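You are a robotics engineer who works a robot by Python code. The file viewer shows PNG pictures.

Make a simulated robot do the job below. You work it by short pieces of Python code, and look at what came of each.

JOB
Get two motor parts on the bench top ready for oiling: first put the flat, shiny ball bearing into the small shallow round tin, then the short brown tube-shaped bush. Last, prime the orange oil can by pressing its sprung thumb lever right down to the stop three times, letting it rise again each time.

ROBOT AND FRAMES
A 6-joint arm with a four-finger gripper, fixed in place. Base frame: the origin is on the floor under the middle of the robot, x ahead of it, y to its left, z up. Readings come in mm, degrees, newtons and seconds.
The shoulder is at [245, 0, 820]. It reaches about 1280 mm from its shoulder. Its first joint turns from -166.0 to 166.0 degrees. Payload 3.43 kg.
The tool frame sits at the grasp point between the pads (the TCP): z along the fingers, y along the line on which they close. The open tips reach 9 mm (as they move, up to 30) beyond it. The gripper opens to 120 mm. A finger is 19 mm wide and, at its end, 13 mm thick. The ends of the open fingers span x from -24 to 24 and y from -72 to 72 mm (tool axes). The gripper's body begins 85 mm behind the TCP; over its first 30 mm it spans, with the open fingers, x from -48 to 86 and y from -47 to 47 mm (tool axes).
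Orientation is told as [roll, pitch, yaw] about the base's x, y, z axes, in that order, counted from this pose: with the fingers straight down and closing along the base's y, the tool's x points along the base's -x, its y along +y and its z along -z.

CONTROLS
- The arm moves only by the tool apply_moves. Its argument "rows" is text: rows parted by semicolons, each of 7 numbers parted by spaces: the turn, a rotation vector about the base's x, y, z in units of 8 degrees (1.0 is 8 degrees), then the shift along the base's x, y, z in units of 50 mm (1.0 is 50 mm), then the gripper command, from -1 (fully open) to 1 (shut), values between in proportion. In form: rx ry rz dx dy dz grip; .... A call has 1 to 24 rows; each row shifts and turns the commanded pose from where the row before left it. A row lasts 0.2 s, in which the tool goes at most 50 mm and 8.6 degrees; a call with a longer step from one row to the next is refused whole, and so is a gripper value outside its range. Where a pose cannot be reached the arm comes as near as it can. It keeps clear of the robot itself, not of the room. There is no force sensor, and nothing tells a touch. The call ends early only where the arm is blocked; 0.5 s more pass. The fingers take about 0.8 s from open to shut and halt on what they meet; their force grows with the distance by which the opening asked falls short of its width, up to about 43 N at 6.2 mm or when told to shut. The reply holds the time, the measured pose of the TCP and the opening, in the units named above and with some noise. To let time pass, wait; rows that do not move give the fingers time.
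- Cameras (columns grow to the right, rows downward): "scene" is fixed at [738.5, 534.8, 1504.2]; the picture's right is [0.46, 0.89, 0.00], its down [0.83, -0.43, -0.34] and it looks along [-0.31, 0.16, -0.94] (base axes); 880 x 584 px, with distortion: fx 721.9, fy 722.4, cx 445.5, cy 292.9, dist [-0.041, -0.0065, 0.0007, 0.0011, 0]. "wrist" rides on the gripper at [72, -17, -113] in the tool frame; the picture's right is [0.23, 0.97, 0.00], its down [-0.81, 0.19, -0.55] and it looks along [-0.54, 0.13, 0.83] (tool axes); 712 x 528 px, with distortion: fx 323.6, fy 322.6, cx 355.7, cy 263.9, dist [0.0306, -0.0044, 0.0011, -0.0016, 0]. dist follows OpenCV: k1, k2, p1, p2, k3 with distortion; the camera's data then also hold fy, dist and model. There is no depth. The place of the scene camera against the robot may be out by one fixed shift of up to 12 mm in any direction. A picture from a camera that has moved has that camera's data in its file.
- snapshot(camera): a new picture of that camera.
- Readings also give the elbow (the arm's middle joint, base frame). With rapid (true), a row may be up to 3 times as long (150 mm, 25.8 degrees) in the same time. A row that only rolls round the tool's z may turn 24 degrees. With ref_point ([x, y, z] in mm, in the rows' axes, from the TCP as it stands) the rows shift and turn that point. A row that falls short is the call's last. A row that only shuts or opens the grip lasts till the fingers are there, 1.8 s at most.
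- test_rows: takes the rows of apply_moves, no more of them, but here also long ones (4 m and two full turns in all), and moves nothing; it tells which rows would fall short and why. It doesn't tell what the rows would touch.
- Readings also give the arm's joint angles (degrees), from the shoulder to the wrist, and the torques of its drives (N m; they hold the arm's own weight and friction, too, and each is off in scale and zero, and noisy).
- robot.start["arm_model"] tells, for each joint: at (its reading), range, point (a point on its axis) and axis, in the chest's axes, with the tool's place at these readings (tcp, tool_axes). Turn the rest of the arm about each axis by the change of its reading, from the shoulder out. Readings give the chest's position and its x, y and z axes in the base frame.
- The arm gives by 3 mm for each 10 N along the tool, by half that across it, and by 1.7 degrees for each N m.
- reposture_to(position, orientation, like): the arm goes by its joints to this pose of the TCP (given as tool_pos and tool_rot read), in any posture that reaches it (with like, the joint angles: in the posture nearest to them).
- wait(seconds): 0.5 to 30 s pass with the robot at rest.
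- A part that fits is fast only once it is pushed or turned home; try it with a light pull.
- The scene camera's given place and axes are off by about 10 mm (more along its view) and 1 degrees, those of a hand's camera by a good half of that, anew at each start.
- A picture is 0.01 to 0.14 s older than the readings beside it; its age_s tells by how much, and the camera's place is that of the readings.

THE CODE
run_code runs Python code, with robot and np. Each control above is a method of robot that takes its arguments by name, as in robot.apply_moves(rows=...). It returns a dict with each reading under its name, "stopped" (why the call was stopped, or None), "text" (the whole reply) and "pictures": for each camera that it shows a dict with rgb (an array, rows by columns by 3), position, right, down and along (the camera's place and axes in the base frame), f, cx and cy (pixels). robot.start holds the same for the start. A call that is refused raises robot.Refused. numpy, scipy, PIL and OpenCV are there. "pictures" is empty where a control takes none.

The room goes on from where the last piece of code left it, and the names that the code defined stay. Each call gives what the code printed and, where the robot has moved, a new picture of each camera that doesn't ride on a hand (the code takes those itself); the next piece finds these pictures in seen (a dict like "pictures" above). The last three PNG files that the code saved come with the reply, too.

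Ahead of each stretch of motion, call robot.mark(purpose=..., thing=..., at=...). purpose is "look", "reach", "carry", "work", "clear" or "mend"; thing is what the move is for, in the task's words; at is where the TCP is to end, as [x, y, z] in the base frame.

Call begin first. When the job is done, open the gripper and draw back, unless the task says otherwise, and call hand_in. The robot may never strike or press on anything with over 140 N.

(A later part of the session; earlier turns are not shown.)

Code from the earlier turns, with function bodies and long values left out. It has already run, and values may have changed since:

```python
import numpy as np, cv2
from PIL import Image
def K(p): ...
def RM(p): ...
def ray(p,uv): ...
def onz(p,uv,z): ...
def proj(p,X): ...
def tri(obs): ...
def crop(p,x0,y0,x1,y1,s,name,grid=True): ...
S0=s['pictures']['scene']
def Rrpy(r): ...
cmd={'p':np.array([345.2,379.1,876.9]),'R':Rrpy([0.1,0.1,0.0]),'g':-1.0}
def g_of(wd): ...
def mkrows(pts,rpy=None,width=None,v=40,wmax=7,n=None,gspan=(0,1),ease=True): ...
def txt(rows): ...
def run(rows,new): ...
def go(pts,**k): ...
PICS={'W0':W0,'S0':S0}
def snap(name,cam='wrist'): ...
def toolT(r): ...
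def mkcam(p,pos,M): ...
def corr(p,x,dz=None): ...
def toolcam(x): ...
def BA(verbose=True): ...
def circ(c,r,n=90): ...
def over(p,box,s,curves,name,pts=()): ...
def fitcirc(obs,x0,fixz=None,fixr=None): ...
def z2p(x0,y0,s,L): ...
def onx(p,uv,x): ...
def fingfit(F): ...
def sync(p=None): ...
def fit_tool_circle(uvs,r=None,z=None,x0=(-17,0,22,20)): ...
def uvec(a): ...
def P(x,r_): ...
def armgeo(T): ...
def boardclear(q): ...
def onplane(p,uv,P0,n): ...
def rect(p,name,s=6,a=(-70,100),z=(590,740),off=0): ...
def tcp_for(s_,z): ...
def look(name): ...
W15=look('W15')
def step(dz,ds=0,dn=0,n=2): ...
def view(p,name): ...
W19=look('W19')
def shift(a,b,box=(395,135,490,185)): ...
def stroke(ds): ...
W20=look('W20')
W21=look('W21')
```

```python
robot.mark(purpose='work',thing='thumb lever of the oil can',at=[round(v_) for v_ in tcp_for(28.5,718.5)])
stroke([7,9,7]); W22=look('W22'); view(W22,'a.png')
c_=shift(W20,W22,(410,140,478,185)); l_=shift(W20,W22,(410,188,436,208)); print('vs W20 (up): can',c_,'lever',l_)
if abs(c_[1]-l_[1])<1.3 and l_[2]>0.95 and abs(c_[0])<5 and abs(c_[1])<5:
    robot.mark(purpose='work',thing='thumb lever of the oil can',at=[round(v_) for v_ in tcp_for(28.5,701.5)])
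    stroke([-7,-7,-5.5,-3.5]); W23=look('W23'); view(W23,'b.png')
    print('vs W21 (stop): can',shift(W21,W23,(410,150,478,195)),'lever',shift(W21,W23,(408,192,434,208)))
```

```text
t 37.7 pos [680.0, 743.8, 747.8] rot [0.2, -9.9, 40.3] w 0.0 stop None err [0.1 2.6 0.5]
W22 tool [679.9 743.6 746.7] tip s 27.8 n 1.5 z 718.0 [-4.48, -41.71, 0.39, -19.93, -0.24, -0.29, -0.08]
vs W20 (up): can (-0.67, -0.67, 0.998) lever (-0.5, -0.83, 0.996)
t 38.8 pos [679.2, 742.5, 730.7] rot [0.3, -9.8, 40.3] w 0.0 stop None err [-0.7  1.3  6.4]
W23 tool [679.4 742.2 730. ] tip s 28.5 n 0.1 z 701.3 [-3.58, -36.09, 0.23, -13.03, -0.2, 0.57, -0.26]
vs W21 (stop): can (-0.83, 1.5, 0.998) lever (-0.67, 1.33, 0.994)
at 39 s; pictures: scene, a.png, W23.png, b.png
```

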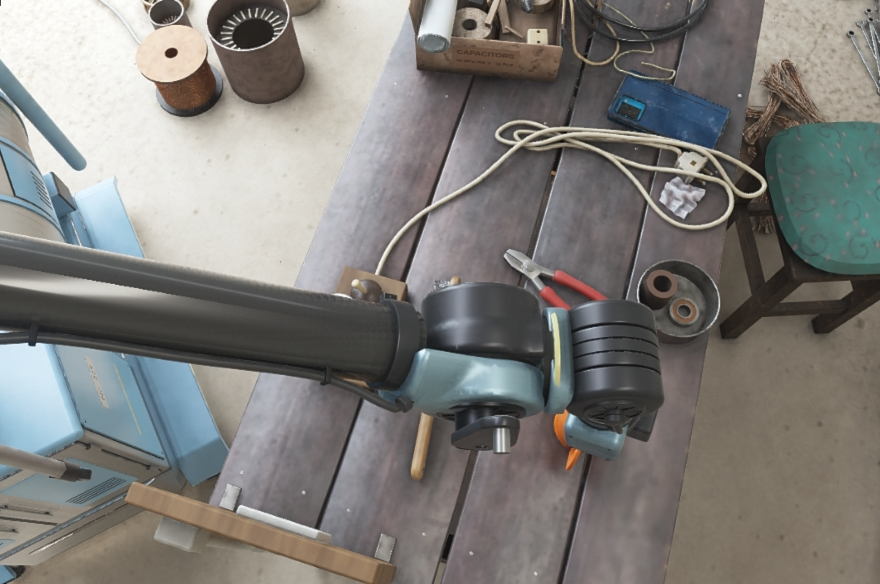

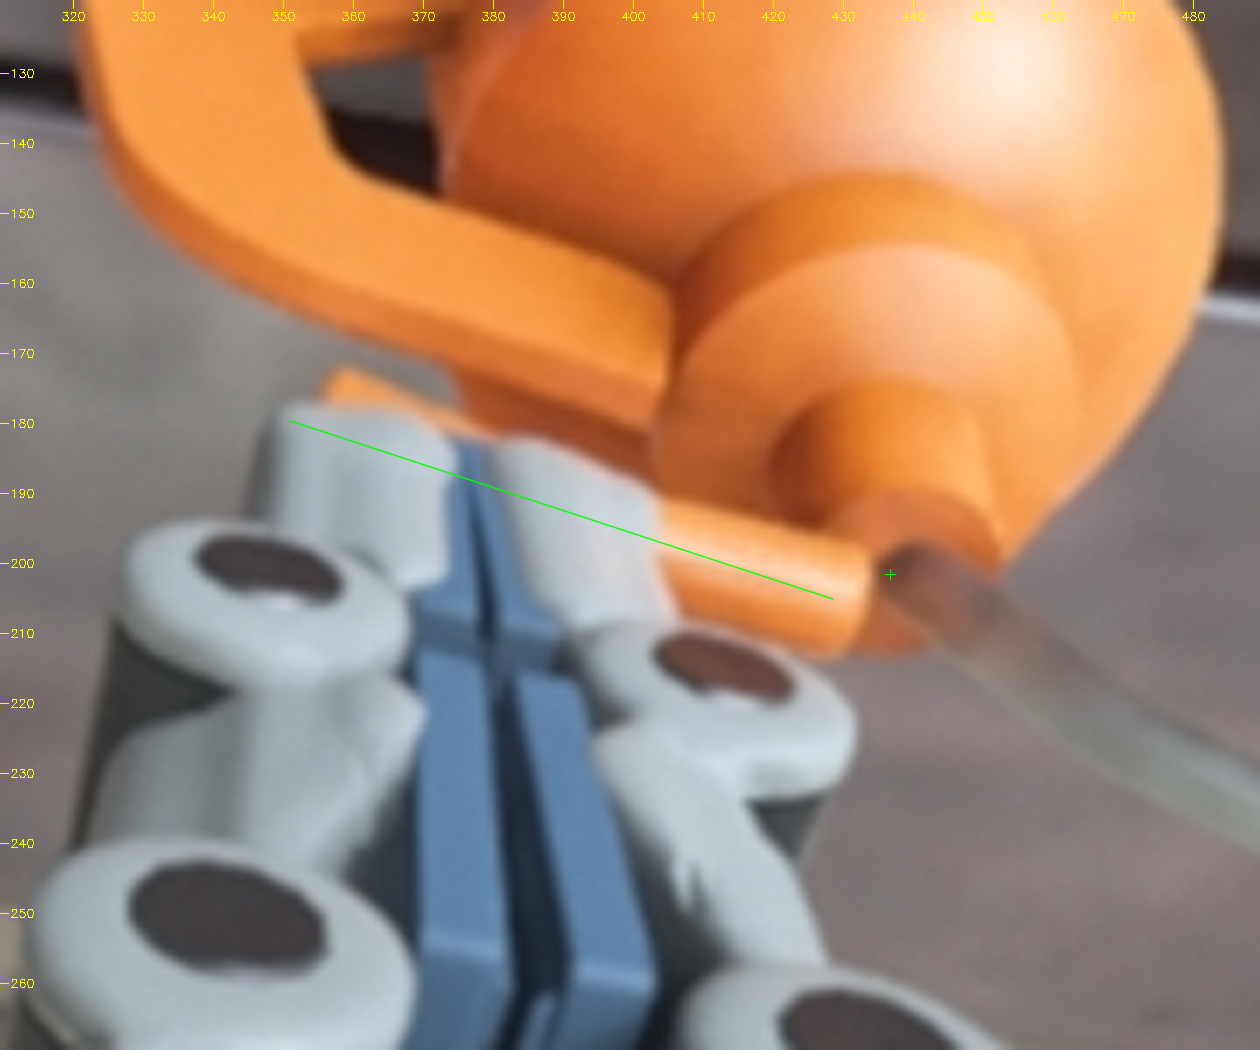

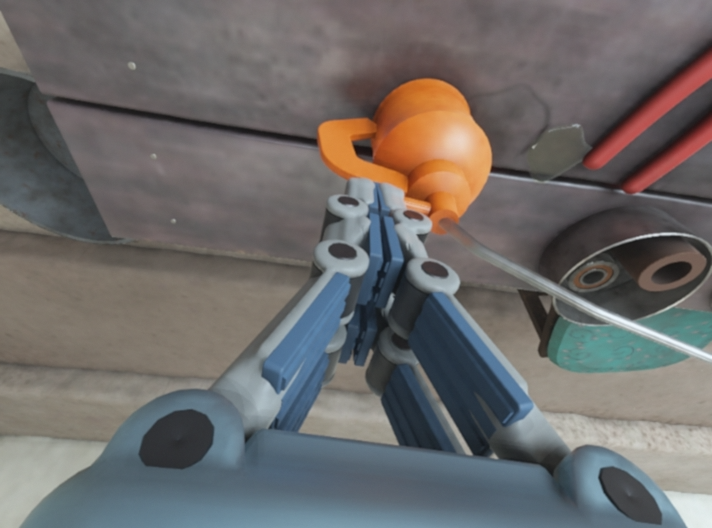

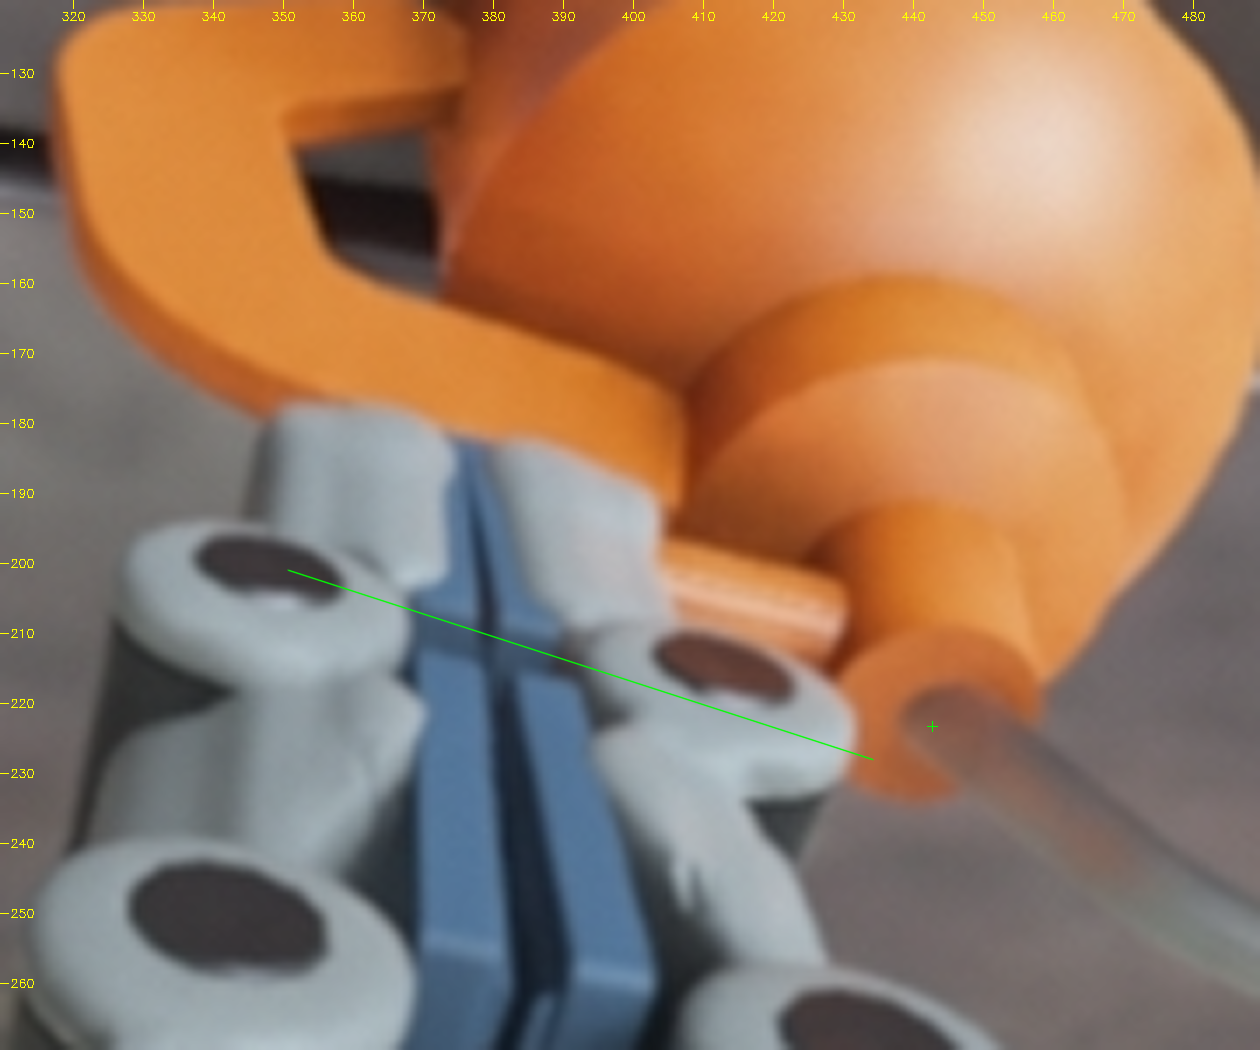

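```python
robot.mark(purpose='clear',thing='oil can',at=[570,650,890])
first=[[0,0,0,0,0,d/50,cmd['g']] for d in (8,14)]
cmd['p']=cmd['p']+np.array([0,0,22.]); x,y,z=cmd['p']
rows,new=mkrows([(x,y,800),(650,715,870),(570,650,890)],rpy=[0,0,40],width=120,v=36,gspan=(0.35,1.0),ease=False,n=7)
rows=np.array(rows); last=rows[-1].copy(); a=last.copy(); a[:6]*=.65; b=last.copy(); b[:6]*=.35
rows=first+rows[:-1].tolist()+[a.tolist(),b.tolist()]
print(robot.test_rows(rows=txt(rows))['text'])
r=run(rows,new)
W24=snap('W24'); Sf=snap('Sf','scene')
a=crop(S0,440,230,740,500,3,'a.png',grid=False); b=crop(Sf,440,230,740,500,3,'a.png',grid=False)
Image.fromarray(np.hstack([a,b])).save('a.png')
crop(W24,230,100,560,380,4,'b.png')
Image.fromarray(W24['rgb']).save('c.png')
```

```text
every row is in reach
t 41.4 pos [569.2, 652.4, 892.5] rot [0.0, 0.0, 39.9] w 119.8 stop None err [-0.8  2.4  2.5]
at 41 s; pictures: scene, a.png, b.png, c.png
```

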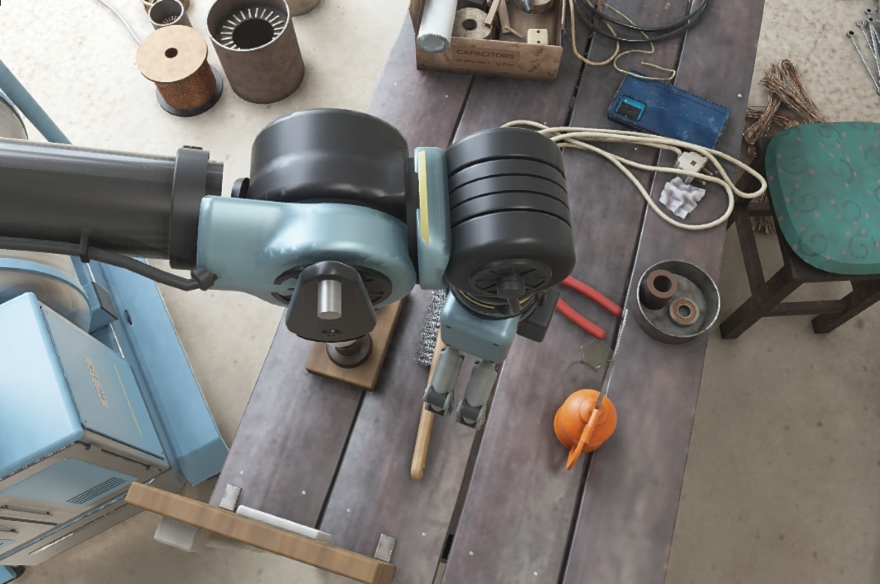

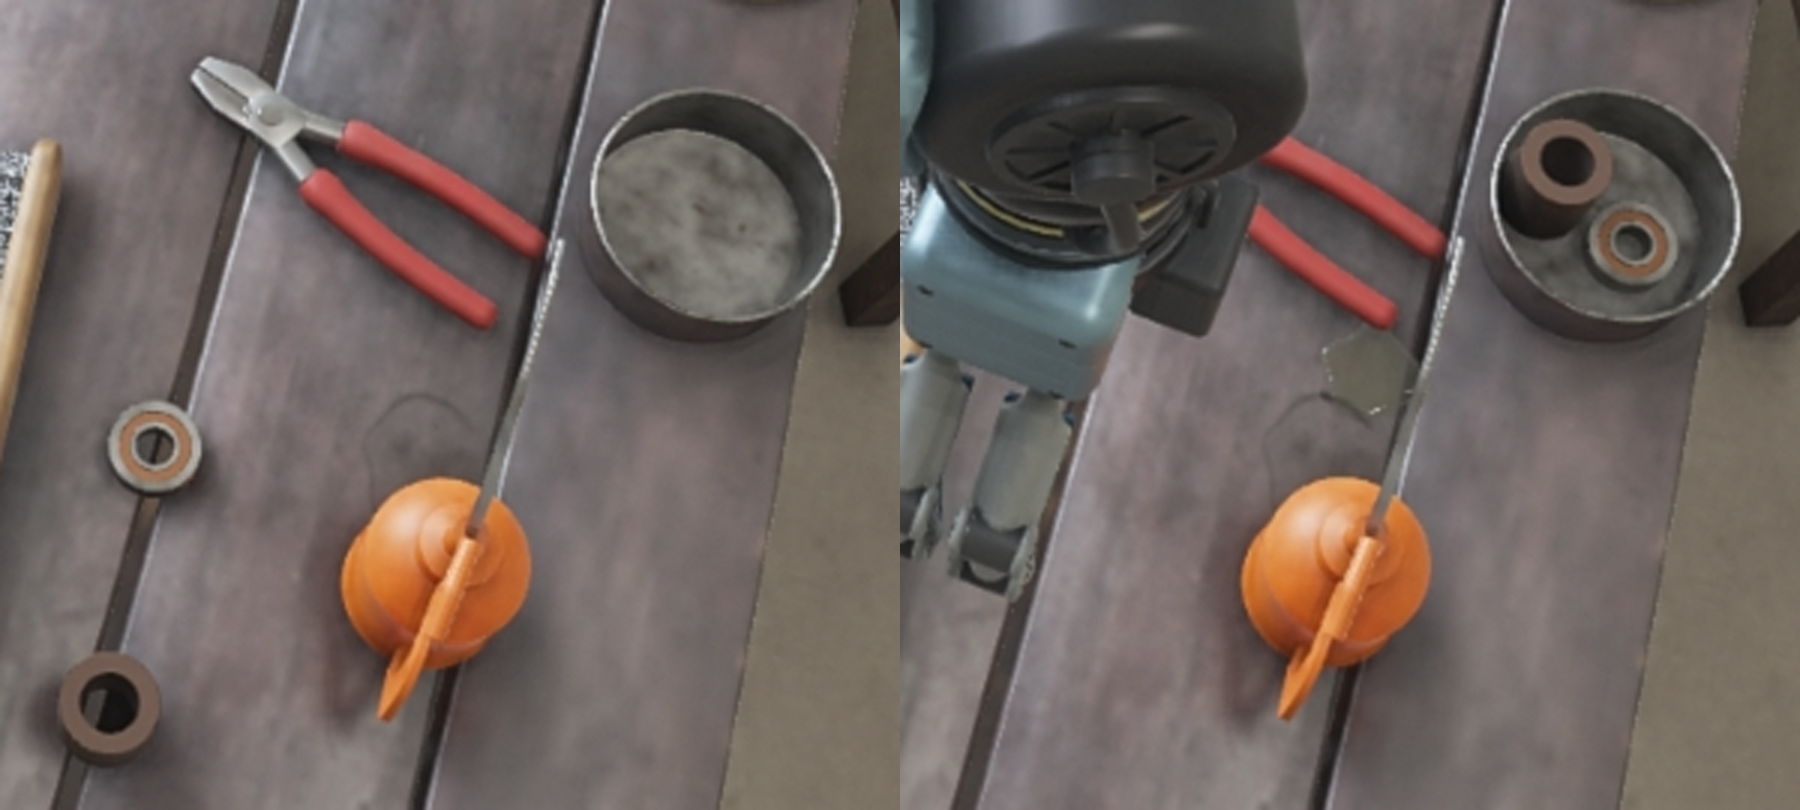

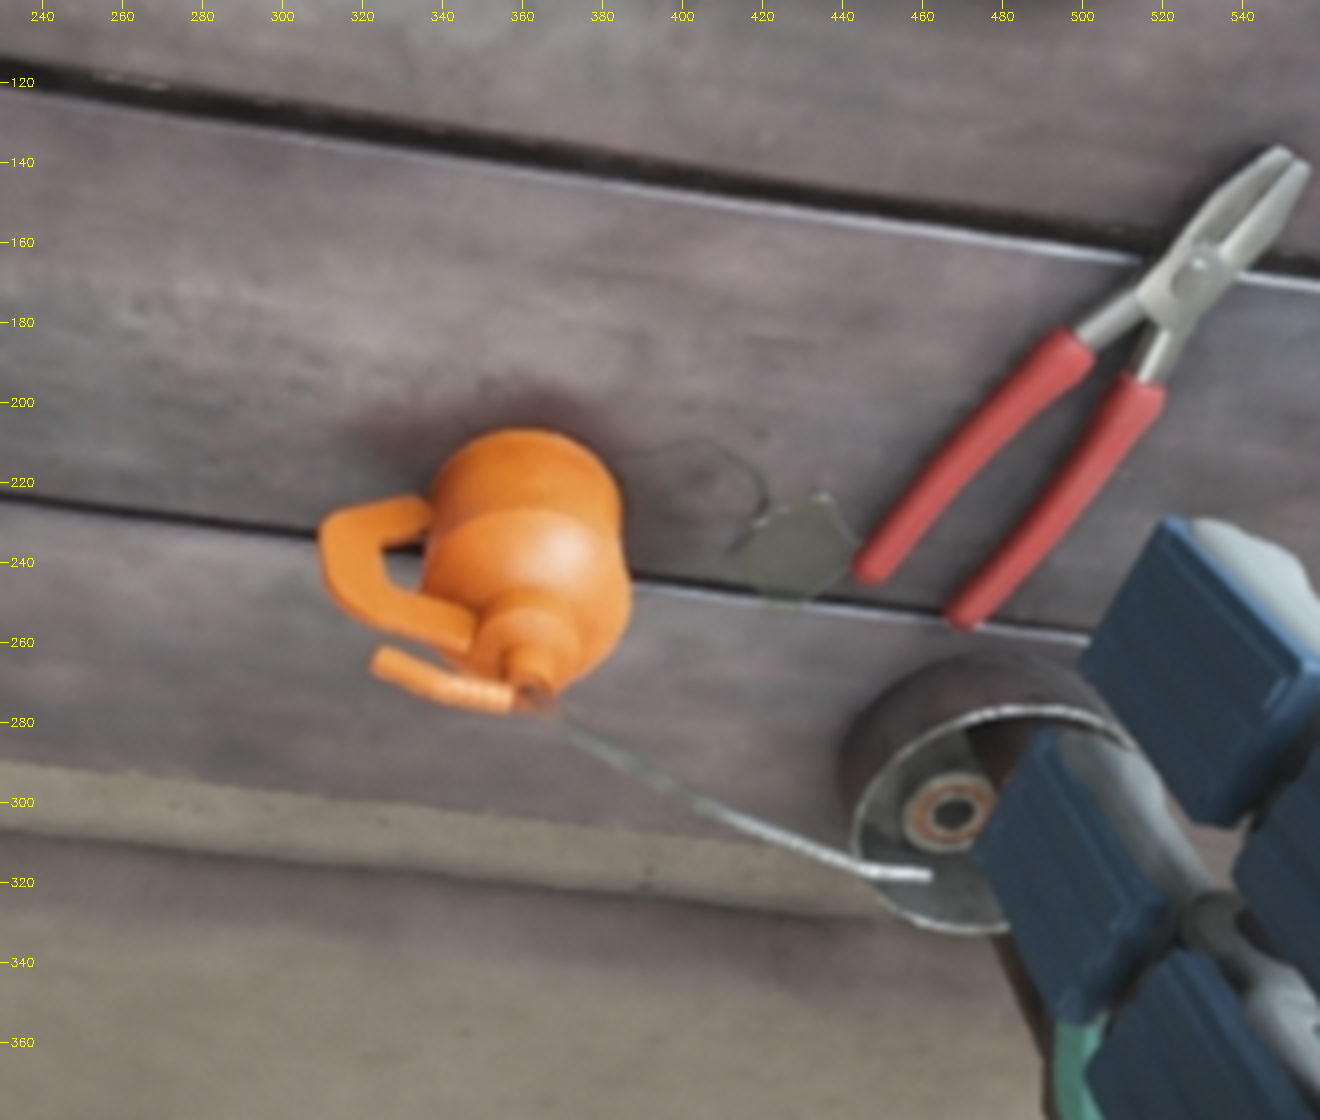

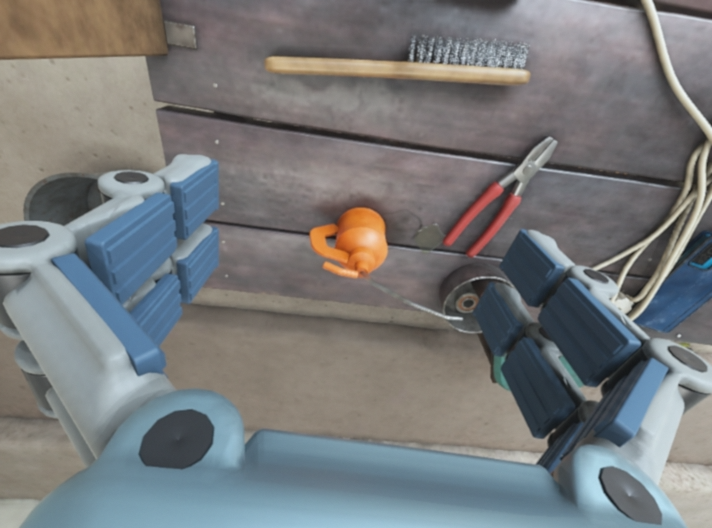

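Request:
hand_in()

```text
Handed in.
```

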